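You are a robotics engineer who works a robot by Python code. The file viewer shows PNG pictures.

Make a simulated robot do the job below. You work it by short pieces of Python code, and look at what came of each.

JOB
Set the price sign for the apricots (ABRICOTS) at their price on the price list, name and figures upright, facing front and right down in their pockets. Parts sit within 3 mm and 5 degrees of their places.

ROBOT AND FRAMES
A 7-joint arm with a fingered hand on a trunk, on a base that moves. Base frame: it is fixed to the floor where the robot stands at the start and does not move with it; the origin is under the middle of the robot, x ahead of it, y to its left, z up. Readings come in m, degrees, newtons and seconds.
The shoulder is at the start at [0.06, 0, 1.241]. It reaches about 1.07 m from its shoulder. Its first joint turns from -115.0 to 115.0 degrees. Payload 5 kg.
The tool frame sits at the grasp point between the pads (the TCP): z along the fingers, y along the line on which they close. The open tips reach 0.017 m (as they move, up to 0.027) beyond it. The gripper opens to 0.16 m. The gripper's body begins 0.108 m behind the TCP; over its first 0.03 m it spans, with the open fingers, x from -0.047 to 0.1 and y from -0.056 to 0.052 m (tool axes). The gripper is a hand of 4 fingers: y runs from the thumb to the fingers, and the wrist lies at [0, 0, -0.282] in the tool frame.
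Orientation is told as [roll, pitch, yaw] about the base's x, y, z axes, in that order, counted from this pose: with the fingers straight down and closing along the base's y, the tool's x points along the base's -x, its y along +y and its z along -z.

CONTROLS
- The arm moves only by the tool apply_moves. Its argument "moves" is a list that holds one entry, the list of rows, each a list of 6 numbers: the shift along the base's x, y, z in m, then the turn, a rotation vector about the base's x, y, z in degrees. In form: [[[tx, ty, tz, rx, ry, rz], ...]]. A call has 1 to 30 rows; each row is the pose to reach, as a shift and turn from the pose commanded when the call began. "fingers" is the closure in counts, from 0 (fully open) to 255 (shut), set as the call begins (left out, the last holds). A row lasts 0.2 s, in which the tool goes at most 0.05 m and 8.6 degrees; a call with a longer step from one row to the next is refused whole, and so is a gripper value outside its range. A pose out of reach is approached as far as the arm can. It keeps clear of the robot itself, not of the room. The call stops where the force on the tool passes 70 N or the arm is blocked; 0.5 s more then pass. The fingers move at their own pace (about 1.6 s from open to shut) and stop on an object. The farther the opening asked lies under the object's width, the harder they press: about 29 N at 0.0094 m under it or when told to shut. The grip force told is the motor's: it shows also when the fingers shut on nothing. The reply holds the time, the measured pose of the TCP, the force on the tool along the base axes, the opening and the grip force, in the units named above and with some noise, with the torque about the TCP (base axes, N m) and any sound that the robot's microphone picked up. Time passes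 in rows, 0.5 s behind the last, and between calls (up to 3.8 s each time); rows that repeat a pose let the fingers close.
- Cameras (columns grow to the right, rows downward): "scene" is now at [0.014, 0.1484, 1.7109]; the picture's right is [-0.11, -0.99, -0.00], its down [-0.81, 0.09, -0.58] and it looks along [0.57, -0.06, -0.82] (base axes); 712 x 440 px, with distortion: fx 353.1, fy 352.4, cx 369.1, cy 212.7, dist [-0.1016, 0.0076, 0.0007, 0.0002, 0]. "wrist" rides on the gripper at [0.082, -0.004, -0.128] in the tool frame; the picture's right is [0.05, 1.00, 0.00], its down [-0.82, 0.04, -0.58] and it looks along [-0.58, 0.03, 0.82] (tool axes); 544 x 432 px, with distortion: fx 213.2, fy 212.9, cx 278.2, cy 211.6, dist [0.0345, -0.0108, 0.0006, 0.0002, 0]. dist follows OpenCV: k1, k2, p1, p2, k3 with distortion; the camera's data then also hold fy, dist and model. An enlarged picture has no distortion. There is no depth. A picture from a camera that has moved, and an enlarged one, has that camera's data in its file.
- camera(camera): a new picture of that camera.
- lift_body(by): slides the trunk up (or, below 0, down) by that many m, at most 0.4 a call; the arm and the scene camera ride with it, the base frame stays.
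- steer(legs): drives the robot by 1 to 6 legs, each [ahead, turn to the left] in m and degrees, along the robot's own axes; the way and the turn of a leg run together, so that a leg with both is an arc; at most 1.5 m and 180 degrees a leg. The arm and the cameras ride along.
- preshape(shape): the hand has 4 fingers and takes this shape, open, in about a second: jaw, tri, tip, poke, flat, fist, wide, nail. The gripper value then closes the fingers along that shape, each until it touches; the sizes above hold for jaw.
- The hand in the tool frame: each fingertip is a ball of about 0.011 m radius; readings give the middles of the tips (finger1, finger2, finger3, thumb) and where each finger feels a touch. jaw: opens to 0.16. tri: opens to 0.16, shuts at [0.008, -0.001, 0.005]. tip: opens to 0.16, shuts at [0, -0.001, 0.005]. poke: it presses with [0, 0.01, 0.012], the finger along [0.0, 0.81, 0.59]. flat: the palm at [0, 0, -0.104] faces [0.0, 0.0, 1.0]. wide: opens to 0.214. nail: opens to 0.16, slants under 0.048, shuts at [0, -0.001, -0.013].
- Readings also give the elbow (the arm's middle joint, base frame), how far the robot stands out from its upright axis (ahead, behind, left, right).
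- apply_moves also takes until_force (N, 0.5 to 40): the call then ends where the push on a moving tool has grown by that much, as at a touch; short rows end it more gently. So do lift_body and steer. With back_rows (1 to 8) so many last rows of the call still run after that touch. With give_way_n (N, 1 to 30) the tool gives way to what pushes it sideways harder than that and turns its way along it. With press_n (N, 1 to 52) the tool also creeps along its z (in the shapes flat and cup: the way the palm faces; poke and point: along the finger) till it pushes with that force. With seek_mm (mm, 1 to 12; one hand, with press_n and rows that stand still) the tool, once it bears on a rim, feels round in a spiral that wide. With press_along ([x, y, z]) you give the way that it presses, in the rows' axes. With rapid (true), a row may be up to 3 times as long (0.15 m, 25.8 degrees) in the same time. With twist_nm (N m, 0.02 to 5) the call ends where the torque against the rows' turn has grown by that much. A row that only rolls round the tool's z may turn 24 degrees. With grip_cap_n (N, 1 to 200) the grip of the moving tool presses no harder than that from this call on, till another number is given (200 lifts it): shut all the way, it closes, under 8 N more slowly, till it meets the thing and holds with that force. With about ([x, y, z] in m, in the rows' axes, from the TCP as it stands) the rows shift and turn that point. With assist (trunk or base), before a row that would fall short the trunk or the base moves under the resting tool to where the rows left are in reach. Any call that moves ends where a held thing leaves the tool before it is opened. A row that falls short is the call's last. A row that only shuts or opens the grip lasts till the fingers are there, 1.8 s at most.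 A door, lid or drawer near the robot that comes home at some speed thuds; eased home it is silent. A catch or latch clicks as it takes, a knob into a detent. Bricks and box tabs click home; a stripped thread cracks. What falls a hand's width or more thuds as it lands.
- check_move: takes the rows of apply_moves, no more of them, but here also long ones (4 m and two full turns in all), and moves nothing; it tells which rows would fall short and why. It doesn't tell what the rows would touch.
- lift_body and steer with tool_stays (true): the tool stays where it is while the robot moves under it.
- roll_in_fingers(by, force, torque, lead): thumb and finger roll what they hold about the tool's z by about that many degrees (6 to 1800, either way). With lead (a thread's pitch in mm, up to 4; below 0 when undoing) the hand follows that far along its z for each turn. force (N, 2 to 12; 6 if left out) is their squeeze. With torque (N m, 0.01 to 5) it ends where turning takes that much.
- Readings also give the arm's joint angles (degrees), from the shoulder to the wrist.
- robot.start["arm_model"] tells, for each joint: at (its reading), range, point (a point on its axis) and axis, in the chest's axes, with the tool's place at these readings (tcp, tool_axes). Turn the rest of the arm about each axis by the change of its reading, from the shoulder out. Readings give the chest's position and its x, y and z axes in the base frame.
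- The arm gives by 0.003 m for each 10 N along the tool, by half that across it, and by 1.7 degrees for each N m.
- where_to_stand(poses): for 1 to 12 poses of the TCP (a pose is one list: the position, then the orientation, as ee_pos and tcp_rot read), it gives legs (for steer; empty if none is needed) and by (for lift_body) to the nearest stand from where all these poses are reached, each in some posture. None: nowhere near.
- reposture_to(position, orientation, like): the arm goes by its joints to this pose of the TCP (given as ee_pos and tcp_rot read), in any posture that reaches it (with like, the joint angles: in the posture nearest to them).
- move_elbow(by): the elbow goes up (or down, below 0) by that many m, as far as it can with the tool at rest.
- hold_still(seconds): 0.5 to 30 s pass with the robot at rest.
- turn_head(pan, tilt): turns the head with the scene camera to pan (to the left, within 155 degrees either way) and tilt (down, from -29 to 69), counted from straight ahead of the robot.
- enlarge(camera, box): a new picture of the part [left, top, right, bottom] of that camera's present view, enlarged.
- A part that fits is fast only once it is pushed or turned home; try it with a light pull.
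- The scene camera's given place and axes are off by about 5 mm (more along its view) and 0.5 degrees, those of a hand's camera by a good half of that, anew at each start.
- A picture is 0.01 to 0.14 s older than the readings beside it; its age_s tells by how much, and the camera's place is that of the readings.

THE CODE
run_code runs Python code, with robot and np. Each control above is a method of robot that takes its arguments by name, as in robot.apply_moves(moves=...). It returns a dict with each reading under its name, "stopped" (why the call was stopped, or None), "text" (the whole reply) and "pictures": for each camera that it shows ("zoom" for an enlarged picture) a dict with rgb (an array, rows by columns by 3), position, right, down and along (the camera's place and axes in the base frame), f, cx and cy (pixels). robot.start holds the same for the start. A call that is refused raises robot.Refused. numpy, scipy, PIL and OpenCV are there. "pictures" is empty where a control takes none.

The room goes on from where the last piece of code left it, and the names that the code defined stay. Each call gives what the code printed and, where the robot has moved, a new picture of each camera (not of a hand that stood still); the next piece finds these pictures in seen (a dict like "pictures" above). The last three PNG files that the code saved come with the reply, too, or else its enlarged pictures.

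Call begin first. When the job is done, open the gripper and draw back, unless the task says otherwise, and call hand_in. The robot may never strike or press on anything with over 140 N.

Request:
begin()

```text
The code runs in /workdir/runs/start0.
clock: 0.0
ee_pos: [0.4941, -0.389, 1.1375]
tcp_rot: [0.1, 0.0, 0.0]
force: [-0.4, 0.0, 0.2]
ft_torque: [-0.01, -0.03, 0.0]
width: 0.1601
gripper_force: 0.1
shape: jaw
fingertips: [[0.0298, 0.0896, 0.0071], [0.0001, 0.0901, 0.0068], [-0.0303, 0.0905, 0.0071], [-0.0001, -0.0925, 0.0037]]
joint angles: [53.4, 28.6, 15.6, 89.6, -29.0, 74.1, -146.6]
elbow: [0.1972, -0.1676, 1.5621]
trunk travel left (down, up): [-0.85, 0.14]
robot x, y, heading: [0.0028, -0.0016, 0.1]
stands out: [0.56, 0.302, 0.345, 0.498]
chest position: [0.0008, 0.0002, 1.2417]
chest axes: [[1.0, 0.0, 0.0], [0.0, 1.0, 0.0001], [0.0, -0.0001, 1.0]]
head pan, tilt: [-6.2, 54.8]
at 0 s; pictures: scene, wrist
```

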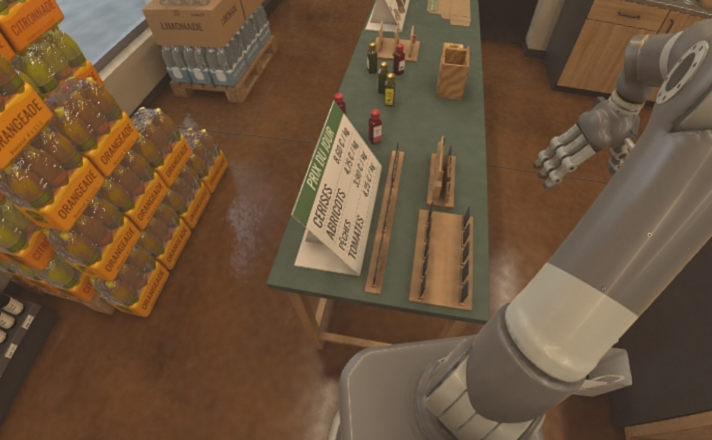

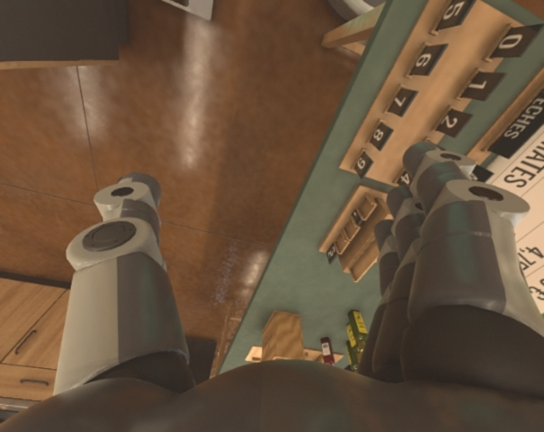

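```python
print(robot.start.keys())
print(robot.start['arm_model'])
for k,v in robot.start['pictures'].items():
    print(k,{a:b for a,b in v.items() if a!='rgb'})
a=robot.enlarge(camera='scene',box=[270,90,500,320])
b=robot.enlarge(camera='scene',box=[330,0,500,130])
c=robot.enlarge(camera='wrist',box=[300,0,544,300])
```

```text
dict_keys(['stopped', 'text', 'clock', 'ee_pos', 'tcp_rot', 'force', 'ft_torque', 'width', 'gripper_force', 'shape', 'fingertips', 'joint angles', 'elbow', 'trunk travel left (down, up)', 'robot x, y, heading', 'stands out', 'chest position', 'chest axes', 'head pan, tilt', 'pictures', 'arm_model'])
{'at': [53.4, 28.63, 15.56, 89.61, -28.99, 74.1, -146.55], 'range': [[-112.0, 112.0], [-18.0, 155.0], [-147.0, 147.0], [2.0, 147.0], [-164.0, 164.0], [-164.0, 164.0], [-172.0, 172.0]], 'point': [[0.06, 0.0001, -0.0999], [0.0599, 0.0001, 0.0001], [0.0931, -0.0445, 0.1019], [0.1989, -0.1692, 0.3214], [0.3008, -0.2499, 0.2989], [0.4936, -0.3893, 0.1771], [0.4936, -0.3893, 0.1071]], 'axis': [[0.0, -0.0001, -1.0], [0.8028, 0.5962, 0.0], [0.2857, -0.3846, 0.8778], [0.633, 0.7634, 0.1285], [0.7214, -0.5215, -0.4556], [0.7225, 0.4773, -0.5002], [0.0, -0.0001, -1.0]], 'slides': [False, False, False, False, False, False, False], 'tcp': [0.4936, -0.3893, -0.1046], 'tool_axes': [[-1.0, -0.0001, 0.0], [-0.0001, 1.0, -0.0001], [0.0, -0.0001, -1.0]]}
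scene {'position': array([0.014 , 0.1484, 1.7109]), 'right': array([-1.084e-01, -9.941e-01, -1.000e-04]), 'down': array([-0.8121,  0.0886, -0.5768]), 'along': array([ 0.5734, -0.0625, -0.8169]), 'f': 353.1, 'cx': 369.1, 'cy': 212.7, 'fy': 352.4, 'dist': array([-0.1016,  0.0076,  0.0007,  0.0002,  0.    ]), 'model': 'radial', 'age_s': 0.035}
wrist {'position': array([ 0.4123, -0.3953,  1.2638]), 'right': array([-5.130e-02,  9.987e-01, -9.000e-04]), 'down': array([0.8147, 0.0425, 0.5783]), 'along': array([ 0.5776,  0.0289, -0.8158]), 'f': 213.2, 'cx': 278.2, 'cy': 211.6, 'fy': 212.9, 'dist': array([ 0.0345, -0.0108,  0.0006,  0.0002,  0.    ]), 'model': 'radial', 'age_s': 0.047}
at 0 s; pictures: 002_zoom.png, 003_zoom.png, 004_zoom.png
```

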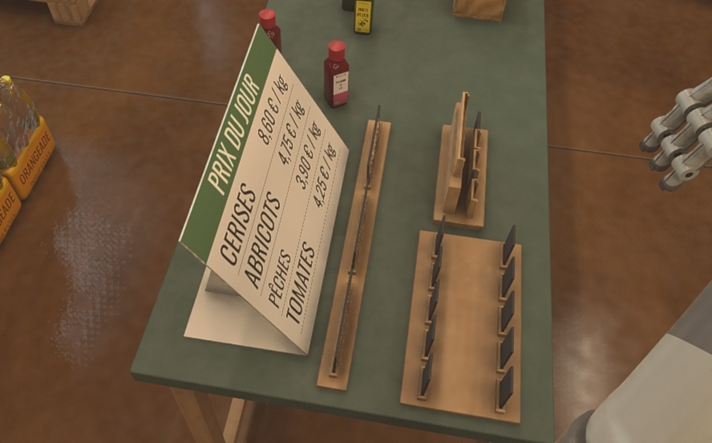

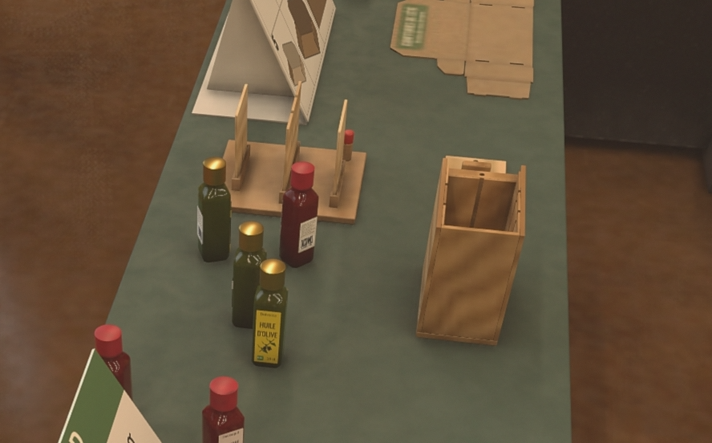

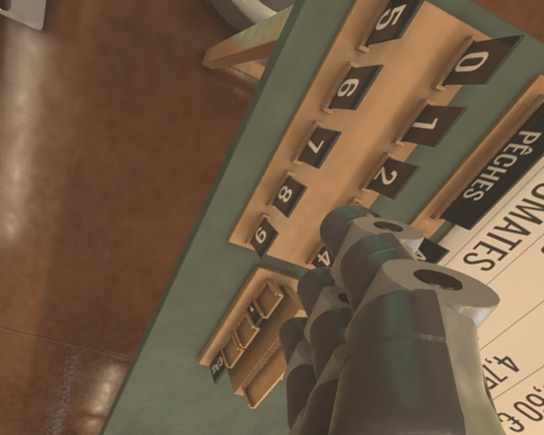

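```python
a=robot.enlarge(camera='scene',box=[410,125,480,215])
b=robot.enlarge(camera='scene',box=[290,100,410,270])
r=robot.turn_head(pan=-60,tilt=45)
print(r['text'])
```

```text
clock: 1.6
ee_pos: [0.4941, -0.389, 1.1374]
tcp_rot: [0.1, 0.0, 0.0]
force: [-0.4, -0.7, -0.6]
ft_torque: [0.02, -0.01, -0.02]
width: 0.1601
gripper_force: 0.1
shape: jaw
fingertips: [[0.0298, 0.0896, 0.0071], [0.0001, 0.0901, 0.0068], [-0.0303, 0.0905, 0.0071], [-0.0001, -0.0925, 0.0037]]
joint angles: [53.4, 28.6, 15.6, 89.6, -29.0, 74.1, -146.6]
elbow: [0.1972, -0.1676, 1.5621]
trunk travel left (down, up): [-0.85, 0.14]
robot x, y, heading: [0.0028, -0.0016, 0.1]
stands out: [0.56, 0.302, 0.345, 0.498]
chest position: [0.0008, 0.0002, 1.2417]
chest axes: [[1.0, 0.0, -0.0001], [0.0, 1.0, 0.0001], [0.0001, -0.0001, 1.0]]
head pan, tilt: [-60.0, 45.0]
at 2 s; pictures: scene, wrist, 005_zoom.png, 006_zoom.png
```

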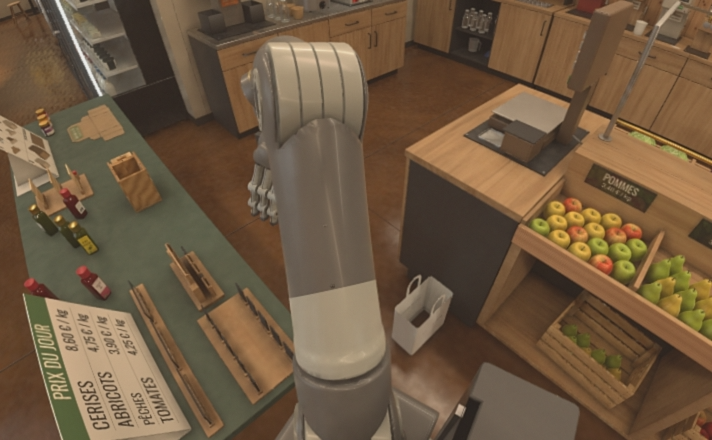

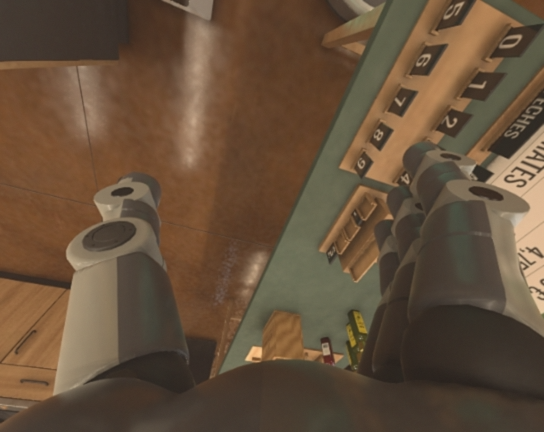

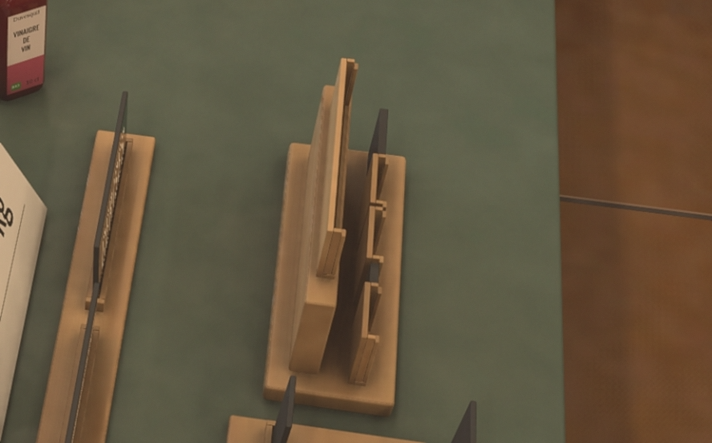

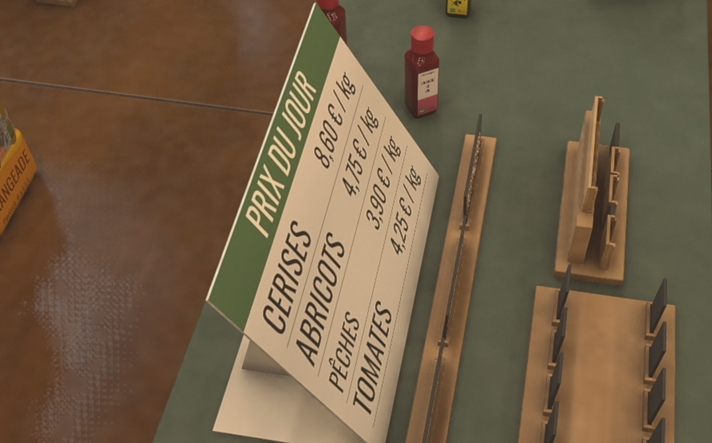

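```python
import cv2, numpy as np
from PIL import Image
from scipy.spatial.transform import Rotation as Rot
np.set_printoptions(precision=4,suppress=True,linewidth=160)
def KD(p):
    K=np.array([[p['f'],0,p['cx']],[0,p.get('fy',p['f']),p['cy']],[0,0,1.]])
    D=np.array(p.get('dist',np.zeros(5)),float)
    return K,D
def RC(p):
    R=np.array([p['right'],p['down'],p['along']],float)
    u,s,vt=np.linalg.svd(R); return u@vt
def ray(p,uv):
    K,D=KD(p)
    n=cv2.undistortPointsIter(np.array([[uv]],float),K,D,None,None,(3,50,1e-9))[0,0]
    d=RC(p).T@np.array([n[0],n[1],1.]); return np.array(p['position'],float),d/np.linalg.norm(d)
def proj(p,X):
    K,D=KD(p); X=np.atleast_2d(np.array(X,float))
    Xc=(X-p['position'])@RC(p).T
    return cv2.projectPoints(Xc,np.zeros(3),np.zeros(3),K,D)[0][:,0]
def onz(p,uv,z):
    o,d=ray(p,uv); return o+d*(z-o[2])/d[2]
def tri(obs):
    A=np.zeros((3,3));b=np.zeros(3);rs=[]
    for p,uv in obs:
        o,d=ray(p,uv);M=np.eye(3)-np.outer(d,d);A+=M;b+=M@o;rs.append((M,o))
    X=np.linalg.solve(A,b)
    return X,[round(float(np.linalg.norm(M@(X-o))),4) for M,o in rs]
S0=robot.start['pictures']['scene'];W0=robot.start['pictures']['wrist'];S1=seen['scene']
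print(seen.keys())
# digit rack base far right corner; sign base near right corner
print(tri([(S0,(473,215)),(W0,(339,168)),(S1,(248,288))]))
print(tri([(S0,(454,209)),(W0,(360,184)),(S1,(223,296))]))
for nm,uv in dict(tabNL=(267,285),tabNR=(489,322),tabFR=(478,5),rackNL=(410,299),rackNR=(471,309),rackFR=(473,215),rackFL=(419,210)).items():
    print(nm,onz(S0,uv,0.85))
```

```text
dict_keys(['scene', 'wrist'])
(array([ 0.607 , -0.2452,  0.8002]), [0.0025, 0.0021, 0.0038])
(array([ 0.6433, -0.1864,  0.8032]), [0.0086, 0.0028, 0.0072])
tabNL [0.4151 0.3755 0.85  ]
tabNR [ 0.2538 -0.1783  0.85  ]
tabFR [ 1.9661 -0.6753  0.85  ]
rackNL [0.3376 0.0079 0.85  ]
rackNR [ 0.2926 -0.1418  0.85  ]
rackFR [ 0.5762 -0.2261  0.85  ]
rackFL [ 0.6119 -0.0677  0.85  ]
at 2 s; pictures: none, as the robot has not moved
```

```python
R0=np.diag([-1.,1,-1])
def rpy2R(rpy): return Rot.from_euler('xyz',rpy,degrees=True).as_matrix()@R0
def R2rpy(R): return Rot.from_matrix(R@R0.T).as_euler('xyz',degrees=True)
last=r
def upd(r):
    global last
    last=r; return r
def cur(): return np.array(last['ee_pos'],float),rpy2R(last['tcp_rot'])
def brief(r):
    print({k:r.get(k) for k in ['stopped','ee_pos','tcp_rot','force','ft_torque','width','gripper_force','joint angles']})
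def rows_to(pos,R,step=0.04,ang=7.,hold=0):
    p0,Rc=cur()
    d=np.array(pos,float)-p0; rv=Rot.from_matrix(R@Rc.T).as_rotvec(degrees=True)
    n=int(max(1,np.ceil(np.linalg.norm(d)/step),np.ceil(np.linalg.norm(rv)/ang)))
    rows=[list(map(float,np.r_[d*i/n,rv*i/n])) for i in range(1,n+1)]
    return rows+[rows[-1]]*hold
def chk(pos,rpy):
    R=rpy2R(rpy) if np.shape(rpy)==(3,) else rpy
    r=robot.check_move(moves=[rows_to(pos,R,step=0.1,ang=15)]); print(r['text'])
def goto(pos,rpy=None,step=0.04,ang=7.,hold=0,quiet=False,**kw):
    R=cur()[1] if rpy is None else (rpy2R(rpy) if np.shape(rpy)==(3,) else rpy)
    while True:
        rows=rows_to(pos,R,step,ang,hold)
        r=upd(robot.apply_moves(moves=[rows[:30]],**kw))
        if len(rows)<=30 or r['stopped']: break
    if not quiet: brief(r)
    return r
for nm,uv in dict(tabNL=(267,285),tabNR=(489,322),tabFR=(478,5),rackNL=(410,299),rackNR=(471,309),rackFR=(473,215),rackFL=(419,210),signNL=(427,202),signNR=(454,206),signFR=(456,156),nameN=(374,290),nameF=(399,151)).items():
    print(nm,onz(S0,uv,0.80))
chk([0.7,-0.33,1.0],[0,0,84])
chk([0.7,-0.33,1.0],[0,0,-6])
print(robot.where_to_stand(poses=[[0.7,-0.33,1.0,0,0,84],[0.75,-0.2,0.85,0,0,84],[0.35,-0.15,0.85,0,0,84]])['text'])
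```

```text
tabNL [0.4384 0.3887 0.8   ]
tabNR [ 0.2678 -0.1972  0.8   ]
tabFR [ 2.0795 -0.7232  0.8   ]
rackNL [ 0.3564 -0.0003  0.8   ]
rackNR [ 0.3088 -0.1587  0.8   ]
rackFR [ 0.6088 -0.2478  0.8   ]
rackFL [ 0.6467 -0.0802  0.8   ]
signNL [ 0.6753 -0.1121  0.8   ]
signNR [ 0.6501 -0.1959  0.8   ]
signFR [ 0.8684 -0.2593  0.8   ]
nameN [0.3932 0.0936 0.8   ]
nameF [ 0.9141 -0.0586  0.8   ]
would fall short: row 4, 5, 6 (row 4: joint 7 at its end (1 is at the shoulder); short by 0.007 m and 2.0 degrees; another posture of the arm reaches the last pose; with assist the robot looks for a place from which the rows are in reach)
fingertips at the last pose, as now bent (base frame): [[0.607, -0.351, 0.992], [0.61, -0.321, 0.992], [0.613, -0.291, 0.992], [0.791, -0.34, 0.995]]
every row is in reach
fingertips at the last pose, as now bent (base frame): [[0.679, -0.238, 0.992], [0.709, -0.241, 0.992], [0.739, -0.244, 0.992], [0.69, -0.422, 0.995]]
legs: [[0.0, -66.8], [0.5712, 0.0], [0.0, 66.8]]
by: 0.0
at 2 s; pictures: scene, wrist
```

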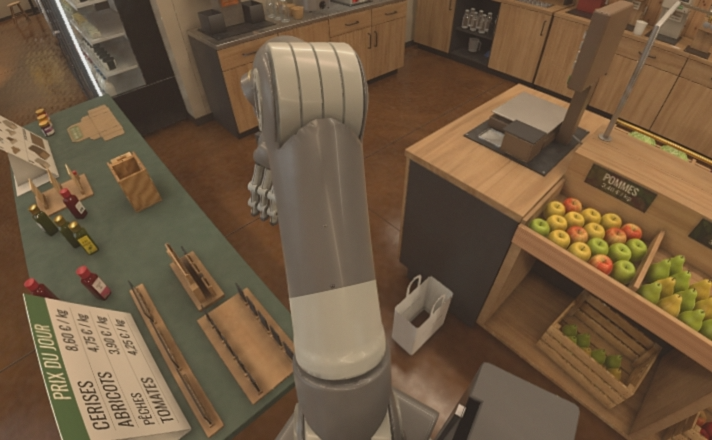

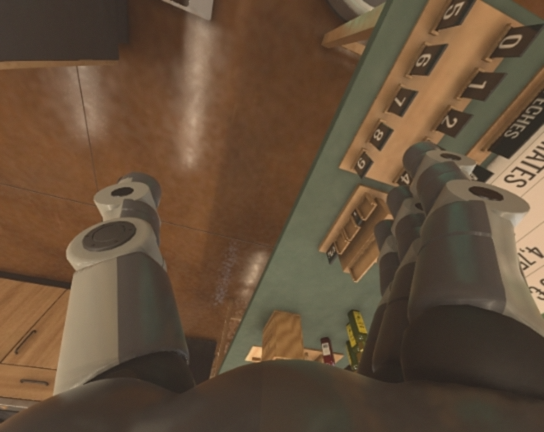

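```python
AM=robot.start['arm_model']
def fk(q,chest=None,allpts=False):
    T=np.eye(4);pts=[]
    for i in range(7):
        a=np.array(AM['axis'][i]);a/=np.linalg.norm(a);p=np.array(AM['point'][i])
        pts.append(T[:3,:3]@p+T[:3,3])
        R=Rot.from_rotvec(a*np.radians(q[i]-AM['at'][i])).as_matrix()
        Ti=np.eye(4);Ti[:3,:3]=R;Ti[:3,3]=p-R@p;T=T@Ti
    c=np.array(last['chest position']) if chest is None else np.array(chest)
    A=np.array(last['chest axes']).T
    pos=c+A@(T[:3,:3]@np.array(AM['tcp'])+T[:3,3]);R=A@T[:3,:3]@np.array(AM['tool_axes']).T
    if allpts: return pos,R,np.array([c+A@p for p in pts])
    return pos,R
from scipy.optimize import least_squares
RNG=np.array(AM['range'])
def ik(pos,R,q0,w=0.0005):
    def f(q):
        p,Rr=fk(q); return np.r_[(p-pos)*10,Rot.from_matrix(Rr@R.T).as_rotvec()*3,w*(q-q0)]
    s=least_squares(f,np.clip(q0,RNG[:,0]+4,RNG[:,1]-4),bounds=(RNG[:,0]+3,RNG[:,1]-3))
    p,Rr=fk(s.x);return s.x.round(1),round(float(np.linalg.norm(p-pos)),4),round(float(np.degrees(Rot.from_matrix(Rr@R.T).magnitude())),2)
q=np.array(last['joint angles'])
print(fk(q))
for P,rp in [([0.7,-0.33,1.0],[0,0,74]),([0.7,-0.33,1.0],[0,0,40]),([0.45,-0.25,1.0],[0,0,74]),([0.75,-0.2,0.87],[0,0,-16]),([0.75,-0.2,0.87],[0,0,74]),([0.75,-0.2,0.87],[0,0,-106]),([0.35,-0.15,0.86],[0,0,-16]),([0.35,-0.15,0.86],[0,0,74])]:
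    for q7 in (-146,0,146):
        q0=q.copy();q0[6]=q7
        print(P,rp,ik(np.array(P),rpy2R(rp),q0))
```

```text
(array([ 0.4947, -0.3889,  1.1374]), array([[-1.    , -0.0016,  0.0005],
       [-0.0016,  1.    , -0.0005],
       [-0.0005, -0.0005, -1.    ]]))
[0.7, -0.33, 1.0] [0, 0, 74] (array([  60. ,   66.8,   63.4,   78.7,  -89.8,   77.3, -169. ]), 0.0302, 10.7)
[0.7, -0.33, 1.0] [0, 0, 74] (array([ 20.3,  58.4, -14.5,  57.9,  -8.1,  76.9, 140.5]), 0.0, 0.02)
[0.7, -0.33, 1.0] [0, 0, 74] (array([ 33.9,  58.3,  13.6,  58. , -34.3,  76.8, 153.2]), 0.0, 0.01)
[0.7, -0.33, 1.0] [0, 0, 40] (array([  38.6,   59.6,   23.6,   58. ,  -44.3,   78.3, -169. ]), 0.0001, 0.02)
[0.7, -0.33, 1.0] [0, 0, 40] (array([ 15.1,  60. , -25.6,  57.9,   1.8,  78.8, 169. ]), 0.0001, 0.02)
[0.7, -0.33, 1.0] [0, 0, 40] (array([ 15.1,  60. , -25.6,  57.9,   1.8,  78.8, 169. ]), 0.0001, 0.02)
[0.45, -0.25, 1.0] [0, 0, 74] (array([  85. ,   46. ,   65.4,  118.9,  -71.6,   62.3, -169. ]), 0.0001, 0.05)
[0.45, -0.25, 1.0] [0, 0, 74] (array([ 12.5,  26.8, -23.4, 118.9,   5.9,  43.6, 137.3]), 0.0001, 0.03)
[0.45, -0.25, 1.0] [0, 0, 74] (array([ 47.9,  26. ,  17.5, 118.9, -23.8,  42.9, 163. ]), 0.0, 0.01)
[0.75, -0.2, 0.87] [0, 0, -16] (array([  20.6,   68.8,    9. ,   56.9,  -27.8,   64.4, -102.8]), 0.0, 0.01)
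[0.75, -0.2, 0.87] [0, 0, -16] (array([ 29.3,  71.5,  27.9,  57. , -50.2,  68.1, -94.4]), 0.0001, 0.02)
[0.75, -0.2, 0.87] [0, 0, -16] (array([  -4.5,  124. , -137.9,   71.7,   73.7,  161. ,  169. ]), 0.0627, 7.99)
[0.75, -0.2, 0.87] [0, 0, 74] (array([  43.1,   79.7,   58.1,   64.9,  -89.4,   76.5, -169. ]), 0.0103, 3.44)
[0.75, -0.2, 0.87] [0, 0, 74] (array([  8.6,  69.4, -15.9,  56.9,   0.3,  65.4, 153.5]), 0.0001, 0.02)
[0.75, -0.2, 0.87] [0, 0, 74] (array([ 22.3,  69.1,  12.7,  56.9, -32.1,  64.8, 169. ]), 0.0, 0.01)
[0.75, -0.2, 0.87] [0, 0, -106] (array([ 12. ,  68.7,  -8.7,  56.9,  -7.5,  64.4, -22.4]), 0.0, 0.02)
[0.75, -0.2, 0.87] [0, 0, -106] (array([ 24.7,  69.7,  17.8,  57. , -38.1,  65.7,  -8.6]), 0.0001, 0.01)
[0.75, -0.2, 0.87] [0, 0, -106] (array([ 46.8,  65.3,  30.4,  85.1, 161. , -24.3, 169. ]), 0.0587, 29.79)
[0.35, -0.15, 0.86] [0, 0, -16] (array([  26.9,   36.1,   -0.6,  140. ,    4. ,    4.6, -107.7]), 0.0001, 0.02)
[0.35, -0.15, 0.86] [0, 0, -16] (array([ 48.9,  38.6,  21.7, 140. , -79.7,  15.9, -34.3]), 0.0001, 0.02)
[0.35, -0.15, 0.86] [0, 0, -16] (array([-22.5,  54.1, -50.8, 140.1,  79.8,  45.2, 169. ]), 0.0002, 0.07)
[0.35, -0.15, 0.86] [0, 0, 74] (array([  33.8,   36.3,    6.4,  140. ,  -45.6,    6.3, -150.3]), 0.0001, 0.02)
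[0.35, -0.15, 0.86] [0, 0, 74] (array([ 13.9,  37. , -13.7, 140. ,  63.1,  10.4, 103. ]), 0.0001, 0.03)
[0.35, -0.15, 0.86] [0, 0, 74] (array([ 27.7,  36.1,   0.2, 140. ,  -2.8,   4.6, 169. ]), 0.0001, 0.02)
at 2 s; pictures: none, as the robot has not moved
```

```python
upd(robot.turn_head(pan=-25,tilt=52))
r=goto([0.66,-0.36,1.05],[0,0,40])
r=goto([0.68,-0.34,0.98],[0,0,45])
V={}
V['a']=r['pictures']
```

```text
{'stopped': None, 'ee_pos': [0.659, -0.3618, 1.0502], 'tcp_rot': [0.0, 0.1, 40.2], 'force': [0.0, -0.2, 0.6], 'ft_torque': [0.0, 0.01, 0.04], 'width': 0.1601, 'gripper_force': 0.0, 'joint angles': [44.5, 53.2, 25.9, 63.1, -45.4, 80.8, -172.9]}
{'stopped': None, 'ee_pos': [0.6802, -0.3417, 0.976], 'tcp_rot': [-0.1, 0.1, 44.6], 'force': [0.0, 1.1, -1.2], 'ft_torque': [-0.01, 0.0, -0.01], 'width': 0.1601, 'gripper_force': 0.1, 'joint angles': [41.9, 59.5, 25.7, 62.5, -45.7, 74.0, -171.4]}
at 5 s; pictures: scene, wrist
```

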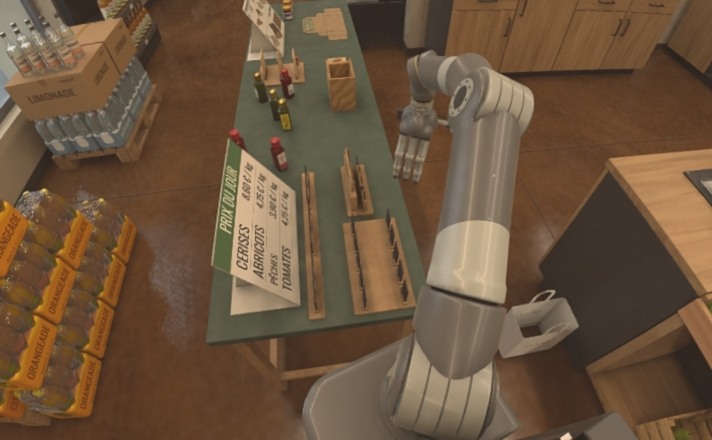

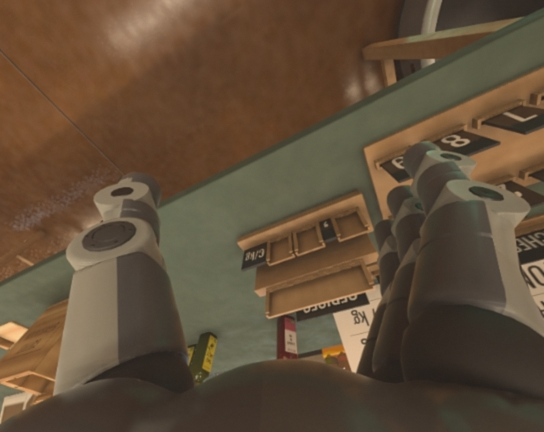

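```python
def zoom(cam,box): return robot.enlarge(camera=cam,box=[int(b) for b in box])['pictures']['zoom']
def save(p,name,rot=False,pts=None,scale=1):
    im=p['rgb'].copy()
    if scale!=1: im=cv2.resize(im,None,fx=scale,fy=scale,interpolation=cv2.INTER_CUBIC)
    if pts is not None:
        for uv in proj(p,pts): cv2.circle(im,tuple(int(round(x)) for x in (uv+0.5)*scale-0.5),2,(255,0,0),-1)
    if rot: im=im[::-1,::-1]
    Image.fromarray(im).save(name)
Za=zoom('wrist',[225,180,395,325])
Zb=zoom('scene',[320,140,400,225])
Zc=zoom('scene',[370,50,490,190])
print({a:b for a,b in Za.items() if a!='rgb'})
```

```text
{'position': array([ 0.6249, -0.4024,  1.1048]), 'right': array([-0.7372,  0.6757, -0.0017]), 'down': array([0.5521, 0.6038, 0.5749]), 'along': array([ 0.3895,  0.4229, -0.8182]), 'f': 644.3, 'cx': 177.3, 'cy': 95.3, 'age_s': 0.044}
at 5 s; pictures: 017_zoom.png, 018_zoom.png, 019_zoom.png
```

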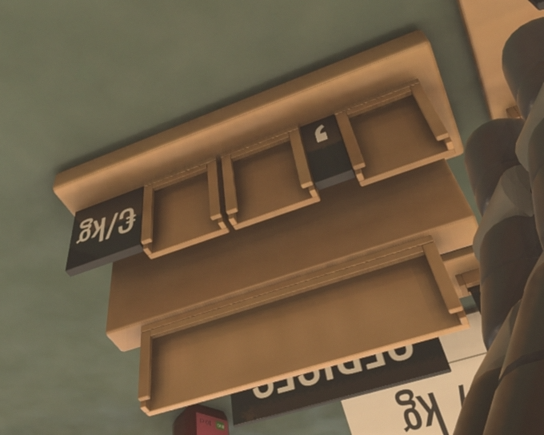

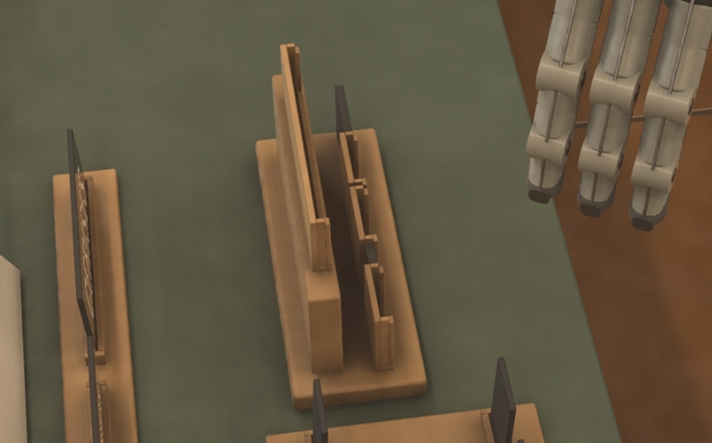

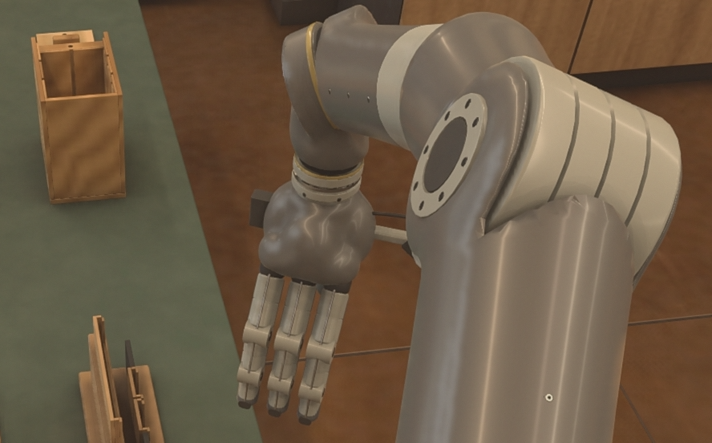

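```python
print('nameTL',tri([(Za,(467,326)),(Zb,(311,222))]))
print('nameTR',tri([(Za,(149,415)),(Zb,(282,45))]))
print('d1 TL',tri([(Za,(455,155)),(Zb,(375,321))]))
print('d3 TR',tri([(Za,(150,259)),(Zb,(339,134))]))
print('base FL',tri([(Za,(427,36)),(Zb,(426,382))]))
print('base FR',tri([(Za,(54,187)),(Zb,(374,129))]))
print('eur TR',tri([(Za,(66,272)),(Zb,(343,87))]))
```

```text
nameTL (array([ 0.6951, -0.1358,  0.9293]), [0.0029, 0.0029])
nameTR (array([ 0.8442, -0.1806,  0.9312]), [0.0045, 0.0045])
d1 TL (array([ 0.6615, -0.1604,  0.8619]), [0.0027, 0.0027])
d3 TR (array([ 0.8216, -0.2072,  0.8616]), [0.0049, 0.0049])
base FL (array([ 0.6424, -0.1876,  0.8063]), [0.0008, 0.0008])
base FR (array([ 0.8643, -0.2517,  0.809 ]), [0.0041, 0.0041])
eur TR (array([ 0.8655, -0.2296,  0.8591]), [0.0057, 0.0057])
at 5 s; pictures: none, as the robot has not moved
```

```python
def look(box3d_pts,cam='wrist',pad=6,p=None):
    p=p or robot.camera(camera=cam)['pictures'][cam]
    uv=proj(p,box3d_pts);H,W=p['rgb'].shape[:2]
    l,t=np.maximum(uv.min(0)-pad,0);rr,b=np.minimum(uv.max(0)+pad,[W,H])
    return zoom(cam,[l,t,rr,b])
SIGN=np.array([[0.6424,-0.1876,0.80],[0.8643,-0.2517,0.80],[0.695,-0.136,0.93],[0.844,-0.18,0.93],[0.665,-0.11,0.80],[0.89,-0.175,0.80]])
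r=goto([0.72,-0.30,0.935],[0,0,40])
V['b']=r['pictures']
Zd=look(SIGN)
```

```text
{'stopped': None, 'ee_pos': [0.7193, -0.2976, 0.9382], 'tcp_rot': [0.0, 0.0, 40.2], 'force': [-0.8, -0.2, 0.2], 'ft_torque': [-0.04, -0.05, 0.02], 'width': 0.1601, 'gripper_force': 0.0, 'joint angles': [35.6, 65.3, 24.3, 56.3, -45.6, 74.0, -163.7]}
at 6 s; pictures: scene, wrist, 022_zoom.png
```

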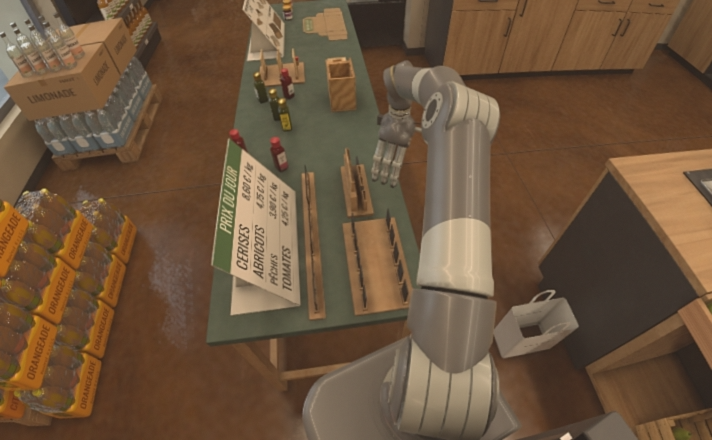

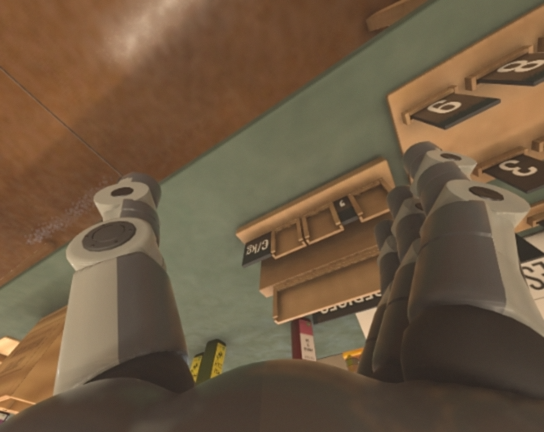

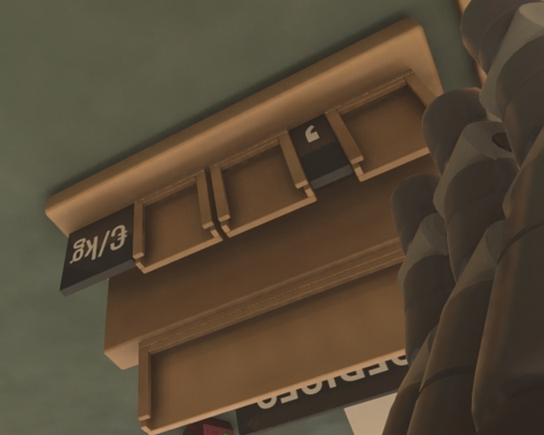

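```python
goto([0.72,-0.30,1.0],[0,0,20])
r=goto([0.72,-0.18,0.985],[0,0,-16])
V['c']=r['pictures']
Ze=look(SIGN)
r=goto([0.77,-0.20,0.985],[0,0,-106])
V['d']=r['pictures']
Zf=look(SIGN)
```

```text
{'stopped': None, 'ee_pos': [0.7219, -0.2999, 0.9998], 'tcp_rot': [-0.3, -0.1, 20.0], 'force': [0.6, -0.3, -0.3], 'ft_torque': [0.02, -0.02, 0.02], 'width': 0.1601, 'gripper_force': 0.0, 'joint angles': [34.4, 60.1, 21.4, 56.2, -42.5, 78.8, -147.4]}
{'stopped': None, 'ee_pos': [0.7183, -0.1793, 0.9848], 'tcp_rot': [0.1, -0.1, -16.1], 'force': [0.5, 0.4, 0.6], 'ft_torque': [0.02, 0.0, 0.02], 'width': 0.1601, 'gripper_force': 0.0, 'joint angles': [25.6, 53.4, 17.9, 70.7, -35.6, 68.4, -98.4]}
{'stopped': None, 'ee_pos': [0.7715, -0.2005, 0.9859], 'tcp_rot': [0.0, -0.1, -106.1], 'force': [0.1, 0.2, -0.2], 'ft_torque': [-0.02, -0.03, -0.01], 'width': 0.1601, 'gripper_force': 0.0, 'joint angles': [15.4, 62.5, -0.6, 50.5, -21.9, 79.2, -22.3]}
at 12 s; pictures: scene, wrist, 027_zoom.png, 030_zoom.png
```

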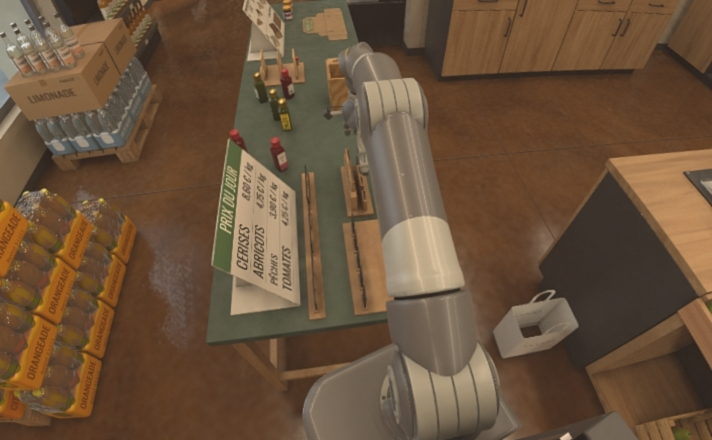

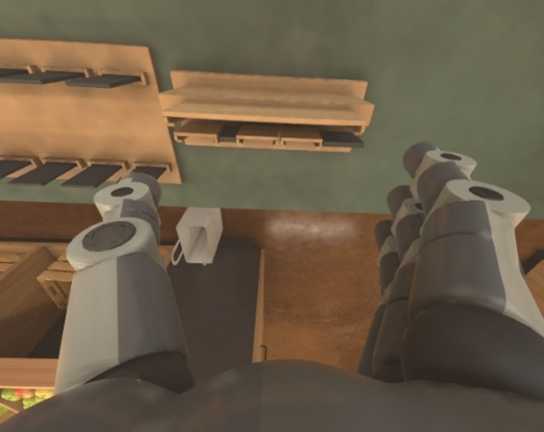

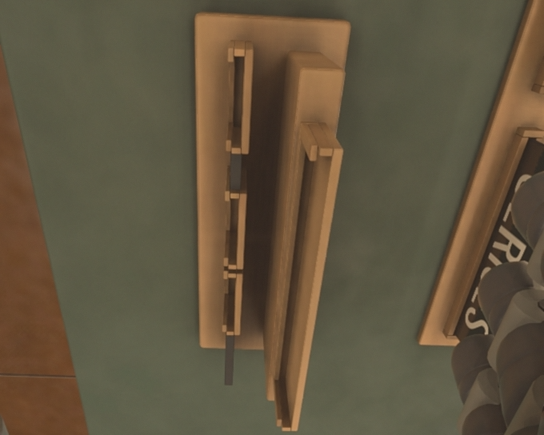

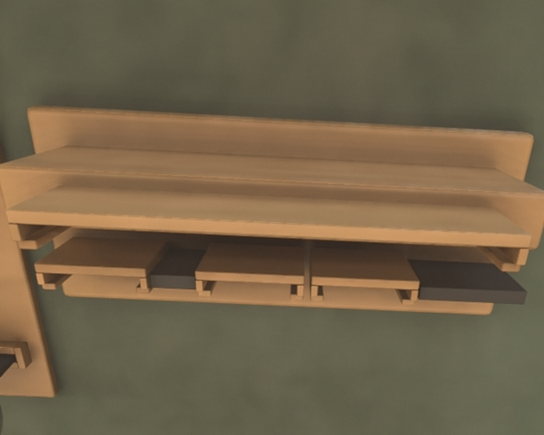

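```python
Zf1=zoom('wrist',[155,85,245,157]);Zf2=zoom('wrist',[220,88,310,160]);Zf3=zoom('wrist',[290,90,380,162])
```

```text
at 12 s; pictures: 032_zoom.png, 033_zoom.png, 034_zoom.png
```

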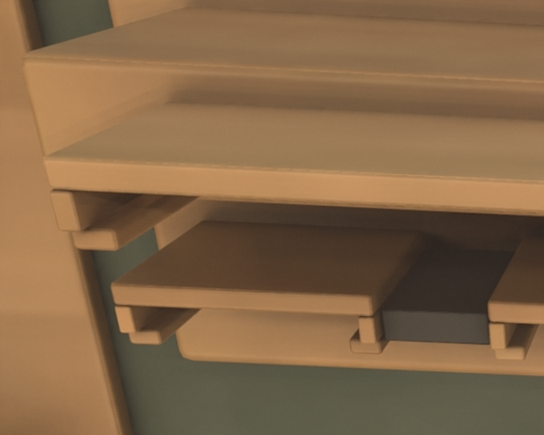

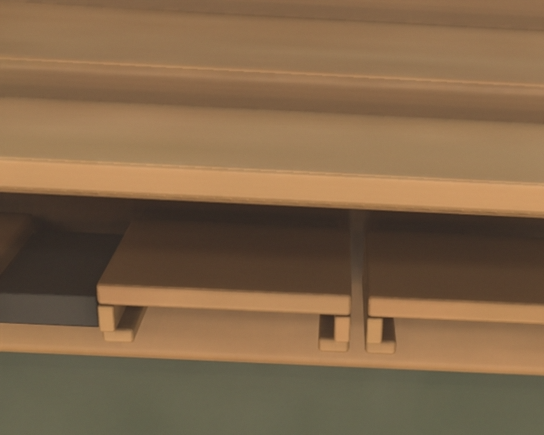

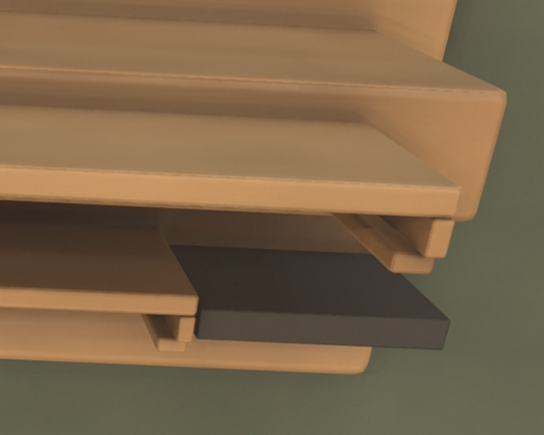

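```python
r=goto([0.72,-0.18,0.985],[0,0,-16])
Wc=r['pictures']['wrist']
def zat(X,cam='wrist',p=None,w=None):
    p=p or robot.camera(camera=cam)['pictures'][cam]
    H,W=p['rgb'].shape[:2]; w=w or W/6; h=w*H/W
    c=proj(p,X).mean(0)
    l=np.clip(c[0]-w/2,0,W-w);t=np.clip(c[1]-h/2,0,H-h)
    return zoom(cam,[round(l),round(t),round(l+w),round(t+h)])
Ze1=zat([0.68,-0.155,0.88],p=Wc);Ze2=zat([0.76,-0.18,0.88],p=Wc);Ze3=zat([0.83,-0.19,0.90],p=Wc)
```

```text
{'stopped': None, 'ee_pos': [0.7184, -0.1794, 0.9855], 'tcp_rot': [0.2, 0.1, -15.4], 'force': [-0.2, 0.0, 0.5], 'ft_torque': [0.0, -0.02, 0.0], 'width': 0.1601, 'gripper_force': 0.0, 'joint angles': [24.9, 53.7, 16.9, 70.0, -34.6, 68.7, -99.9]}
Traceback (most recent call last):
  File "code12", line 3, in <module>
    Wc=r['pictures']['wrist']
       ~~~~~~~~~~~~~^^^^^^^^^
KeyError: 'wrist'
at 15 s; pictures: scene, wrist
```

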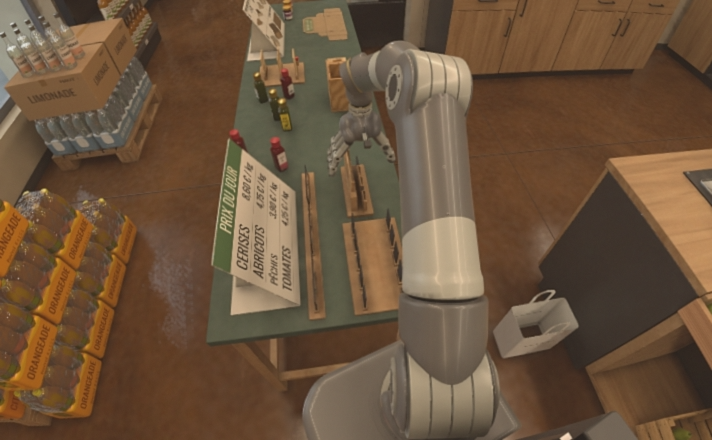

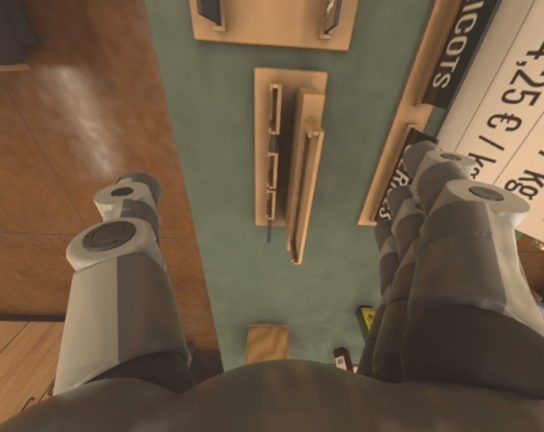

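```python
def cam(c='wrist'): return robot.camera(camera=c)['pictures'][c]
Wc=cam()
def zat(X,c='wrist',p=None,w=None):
    p=p or cam(c)
    H,W=p['rgb'].shape[:2]; w=w or W/6; h=w*H/W
    m=proj(p,X).mean(0)
    l=np.clip(m[0]-w/2,0,W-w);t=np.clip(m[1]-h/2,0,H-h)
    return zoom(c,[round(l),round(t),round(l+w),round(t+h)])
Ze1=zoom('wrist',[245,75,335,147]);Ze2=zoom('wrist',[245,135,335,207]);Ze3=zoom('wrist',[240,198,330,270])
```

```text
at 15 s; pictures: 038_zoom.png, 039_zoom.png, 040_zoom.png
```

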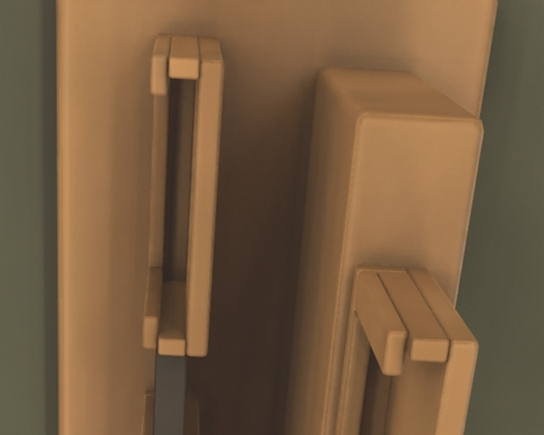

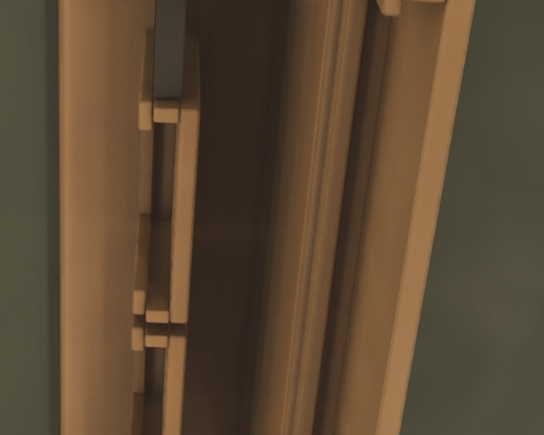

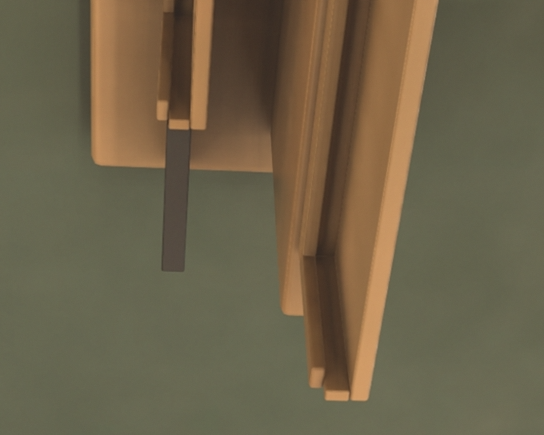

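```python
OBS=[] # (view group, picture, name, uv)
def add(g,p,**kw):
    for k,uv in kw.items(): OBS.append((g,p,k,np.array(uv,float)))
add('f',Zf1,NLb=(45,157),NLf=(50,189),D1Lb=(112,284),D1Lf=(114,304),D1Rb=(372,295),D1Rf=(372,315),PLb=(24,58))
add('f',Zf2,D2Lb=(98,285),D2Lf=(99,304),D2Rb=(350,294),D2Rf=(350,315),D3Lb=(369,296),D3Lf=(369,316))
add('f',Zf3,NRb=(459,186),NRf=(456,216),D3Rb=(198,295),D3Rf=(196,315),ERb=(449,320),ERf=(444,349),PRb=(506,92),PRf=(472,220))
add('e',Ze1,NLf=(450,341),NLb=(477,343),D1Lf=(201,59),D1Lb=(222,60),D1Rf=(187,355),D1Rb=(207,356),PLb=(483,120))
add('e',Ze2,D2Lf=(178,109),D2Lb=(198,110),D2Rf=(170,322),D2Rb=(189,323),D3Lf=(168,336),D3Lb=(186,337))
add('e',Ze3,NRf=(351,400),NRb=(370,400),D3Rf=(191,128),D3Rb=(207,128),ERf=(162,270),ERb=(184,271),PRf=(282,316))
add('a',Za,NLb=(468,325),NRb=(149,416),D1Lb=(456,155),D1Rb=(362,186),D2Lb=(319,201),D2Rb=(233,230),D3Lb=(225,231),D3Rb=(150,259),ERb=(69,276),ERf=(66,270))
add('d',Zd,D1Rb=(359,181),D2Lb=(316,200),D2Rb=(227,237),D3Lb=(221,241),D3Rb=(144,274),ERf=(60,291),ERb=(65,296))
CAL=np.zeros(6)
def cor(p,cal=None,extra=None):
    cal=CAL if cal is None else cal
    q=dict(p);R=RC(p)
    Rn=Rot.from_rotvec(cal[3:]).as_matrix()@R
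    pos=np.array(p['position'])+R.T@cal[:3]
    if extra is not None:
        Rn=Rot.from_rotvec(extra[3:]).as_matrix()@Rn;pos=pos+extra[:3]
    q['right'],q['down'],q['along']=Rn;q['position']=pos;return q
def bundle(OBS,verbose=True):
    names=sorted({o[2] for o in OBS});names=[n for n in names if len({o[0] for o in OBS if o[2]==n})>1]
    O=[o for o in OBS if o[2] in names];gs=sorted({o[0] for o in O})
    X0=np.array([tri([(o[1],o[3]) for o in O if o[2]==n])[0] for n in names])
    pics={}
    for o in O: pics.setdefault(id(o[1]),(o[0],o[1],[],[]));pics[id(o[1])][2].append(names.index(o[2]));pics[id(o[1])][3].append(o[3])
    def f(x):
        cal=x[:6];ex=x[6:6+6*len(gs)].reshape(-1,6);X=x[6+6*len(gs):].reshape(-1,3);res=[]
        for g,p,idx,uv in pics.values():
            res.append(((proj(cor(p,cal,ex[gs.index(g)]),X[idx])-np.array(uv))/1.3).ravel())
        res.append(cal/np.r_[[0.003]*3,[0.005]*3]);res.append((ex/np.r_[[0.0002]*3,[0.001]*3]).ravel())
        return np.concatenate(res)
    s=least_squares(f,np.r_[np.zeros(6+6*len(gs)),X0.ravel()],x_scale=0.001,loss='soft_l1')
    cov=np.linalg.inv(s.jac.T@s.jac)
    X=s.x[6+6*len(gs):].reshape(-1,3)
    if verbose:
        print('cal mm/deg',s.x[:3]*1000,np.degrees(s.x[3:6]),'sd',np.sqrt(np.diag(cov))[:3]*1000,np.degrees(np.sqrt(np.diag(cov))[3:6]),'rms',np.sqrt(np.mean(s.fun**2)))
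        print('extra',dict(zip(gs,(s.x[6:6+6*len(gs)].reshape(-1,6)*np.r_[[1000]*3,[57.3]*3]).round(2).tolist())))
    return s.x[:6],dict(zip(names,X)),dict(zip(gs,s.x[6:6+6*len(gs)].reshape(-1,6)))
CAL,PT,EX=bundle(OBS)
d=PT['ERb']-PT['D1Lb'];th=np.arctan2(d[1],d[0]);print(np.degrees(th));d=PT['NRb']-PT['NLb'];print(np.degrees(np.arctan2(d[1],d[0])))
d=PT['D3Rb']-PT['D1Lb'];th=np.arctan2(d[1],d[0]);print(np.degrees(th))
RS=Rot.from_euler('z',th).as_matrix()
for k,X in PT.items(): print(k,X,(RS.T@(X-PT['D1Lf'])*1000).round(1))
```

```text
cal mm/deg [0.8168 2.5883 1.5381] [-0.025  -0.2379  0.0376] sd [0.713  2.4063 3.1373] [0.1533 0.1539 0.1917] rms 0.5782946603001682
extra {'a': [-0.0, 0.04, 0.01, 0.02, -0.01, 0.02], 'd': [-0.02, -0.03, -0.08, -0.04, 0.0, -0.0], 'e': [0.02, -0.01, -0.14, -0.02, -0.02, -0.01], 'f': [-0.0, 0.01, 0.46, 0.04, 0.01, -0.01]}
-16.48269157524329
-15.450895160631555
-15.463161865604233
D1Lb [ 0.6628 -0.1608  0.8674] [ 0.1  3.5 -0.5]
D1Lf [ 0.6618 -0.1641  0.8679] [0. 0. 0.]
D1Rb [ 0.7083 -0.1733  0.8672] [47.3  3.6 -0.7]
D1Rf [ 0.7073 -0.1767  0.8677] [47.2  0.  -0.2]
D2Lb [ 0.729  -0.1793  0.8677] [68.8  3.2 -0.2]
D2Lf [ 0.728  -0.183   0.8671] [68.8 -0.5 -0.7]
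D2Rb [ 0.7744 -0.1915  0.8677] [115.8   3.7  -0.2]
D2Rf [ 0.7733 -0.1953  0.8676] [115.8  -0.3  -0.3]
D3Lb [ 0.7777 -0.1927  0.8676] [119.4   3.3  -0.3]
D3Lf [ 0.7768 -0.1964  0.8672] [119.5  -0.5  -0.6]
D3Rb [ 0.8228 -0.2051  0.868 ] [166.1   3.5   0.1]
D3Rf [ 0.822  -0.2088  0.8677] [166.4  -0.3  -0.2]
ERb [ 0.8697 -0.2221  0.8642] [215.9  -0.4  -3.7]
ERf [ 0.8685 -0.2275  0.8642] [216.2  -5.9  -3.7]
NLb [ 0.6965 -0.1343  0.9332] [25.6 38.  65.3]
NLf [ 0.6954 -0.1379  0.9337] [25.4 34.3 65.8]
NRb [ 0.8482 -0.1763  0.9348] [182.9  38.   66.9]
NRf [ 0.8479 -0.1801  0.9344] [183.7  34.3  66.5]
PLb [ 0.6772 -0.1238  0.8881] [ 4.2 43.  20.2]
PRf [ 0.8647 -0.1955  0.891 ] [203.9  23.9  23.1]
at 15 s; pictures: none, as the robot has not moved
```

```python
r=goto([0.55,-0.15,1.0],[0,0,-16])
r=goto([0.46,-0.13,0.98],[0,0,-16])
Wg=cam()
chk([0.46,-0.22,0.98],[0,0,45])
chk([0.46,-0.22,0.98],[0,0,60])
```

```text
{'stopped': None, 'ee_pos': [0.5521, -0.1514, 0.9986], 'tcp_rot': [0.2, -0.3, -16.6], 'force': [-1.1, 1.0, -0.2], 'ft_torque': [-0.03, 0.05, 0.01], 'width': 0.1601, 'gripper_force': 0.0, 'joint angles': [34.2, 31.9, 20.7, 109.5, -28.7, 48.0, -90.2]}
{'stopped': None, 'ee_pos': [0.4605, -0.1276, 0.9785], 'tcp_rot': [-0.4, 0.1, -16.1], 'force': [-0.4, 1.1, -0.1], 'ft_torque': [0.02, 0.02, 0.03], 'width': 0.1601, 'gripper_force': 0.0, 'joint angles': [36.2, 24.5, 20.7, 126.7, -26.3, 36.4, -85.9]}
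every row is in reach
fingertips at the last pose, as now bent (base frame): [[0.373, -0.179, 0.976], [0.394, -0.158, 0.976], [0.415, -0.137, 0.976], [0.524, -0.286, 0.977]]
every row is in reach
fingertips at the last pose, as now bent (base frame): [[0.365, -0.203, 0.976], [0.38, -0.177, 0.976], [0.395, -0.151, 0.976], [0.538, -0.267, 0.977]]
at 17 s; pictures: scene, wrist
```

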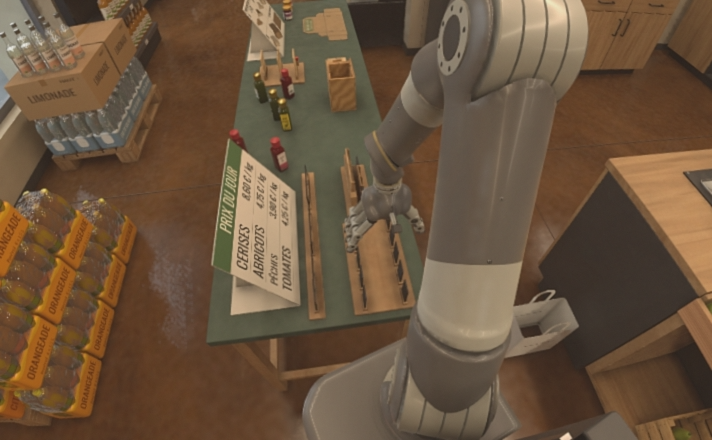

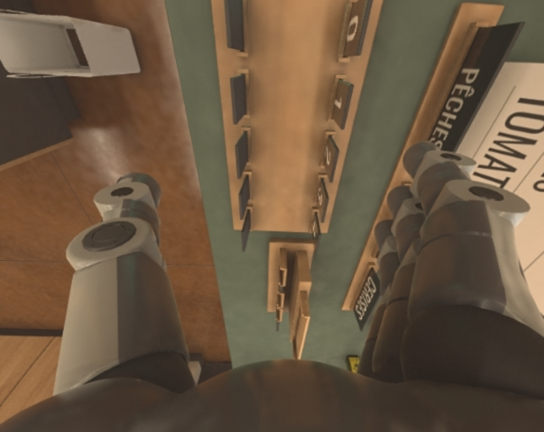

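```python
Zg5=zoom('wrist',[195,0,285,72]);Zg7=zoom('wrist',[200,120,290,192]);Zg4=zoom('wrist',[270,180,360,252])
```

```text
at 17 s; pictures: 047_zoom.png, 048_zoom.png, 049_zoom.png
```

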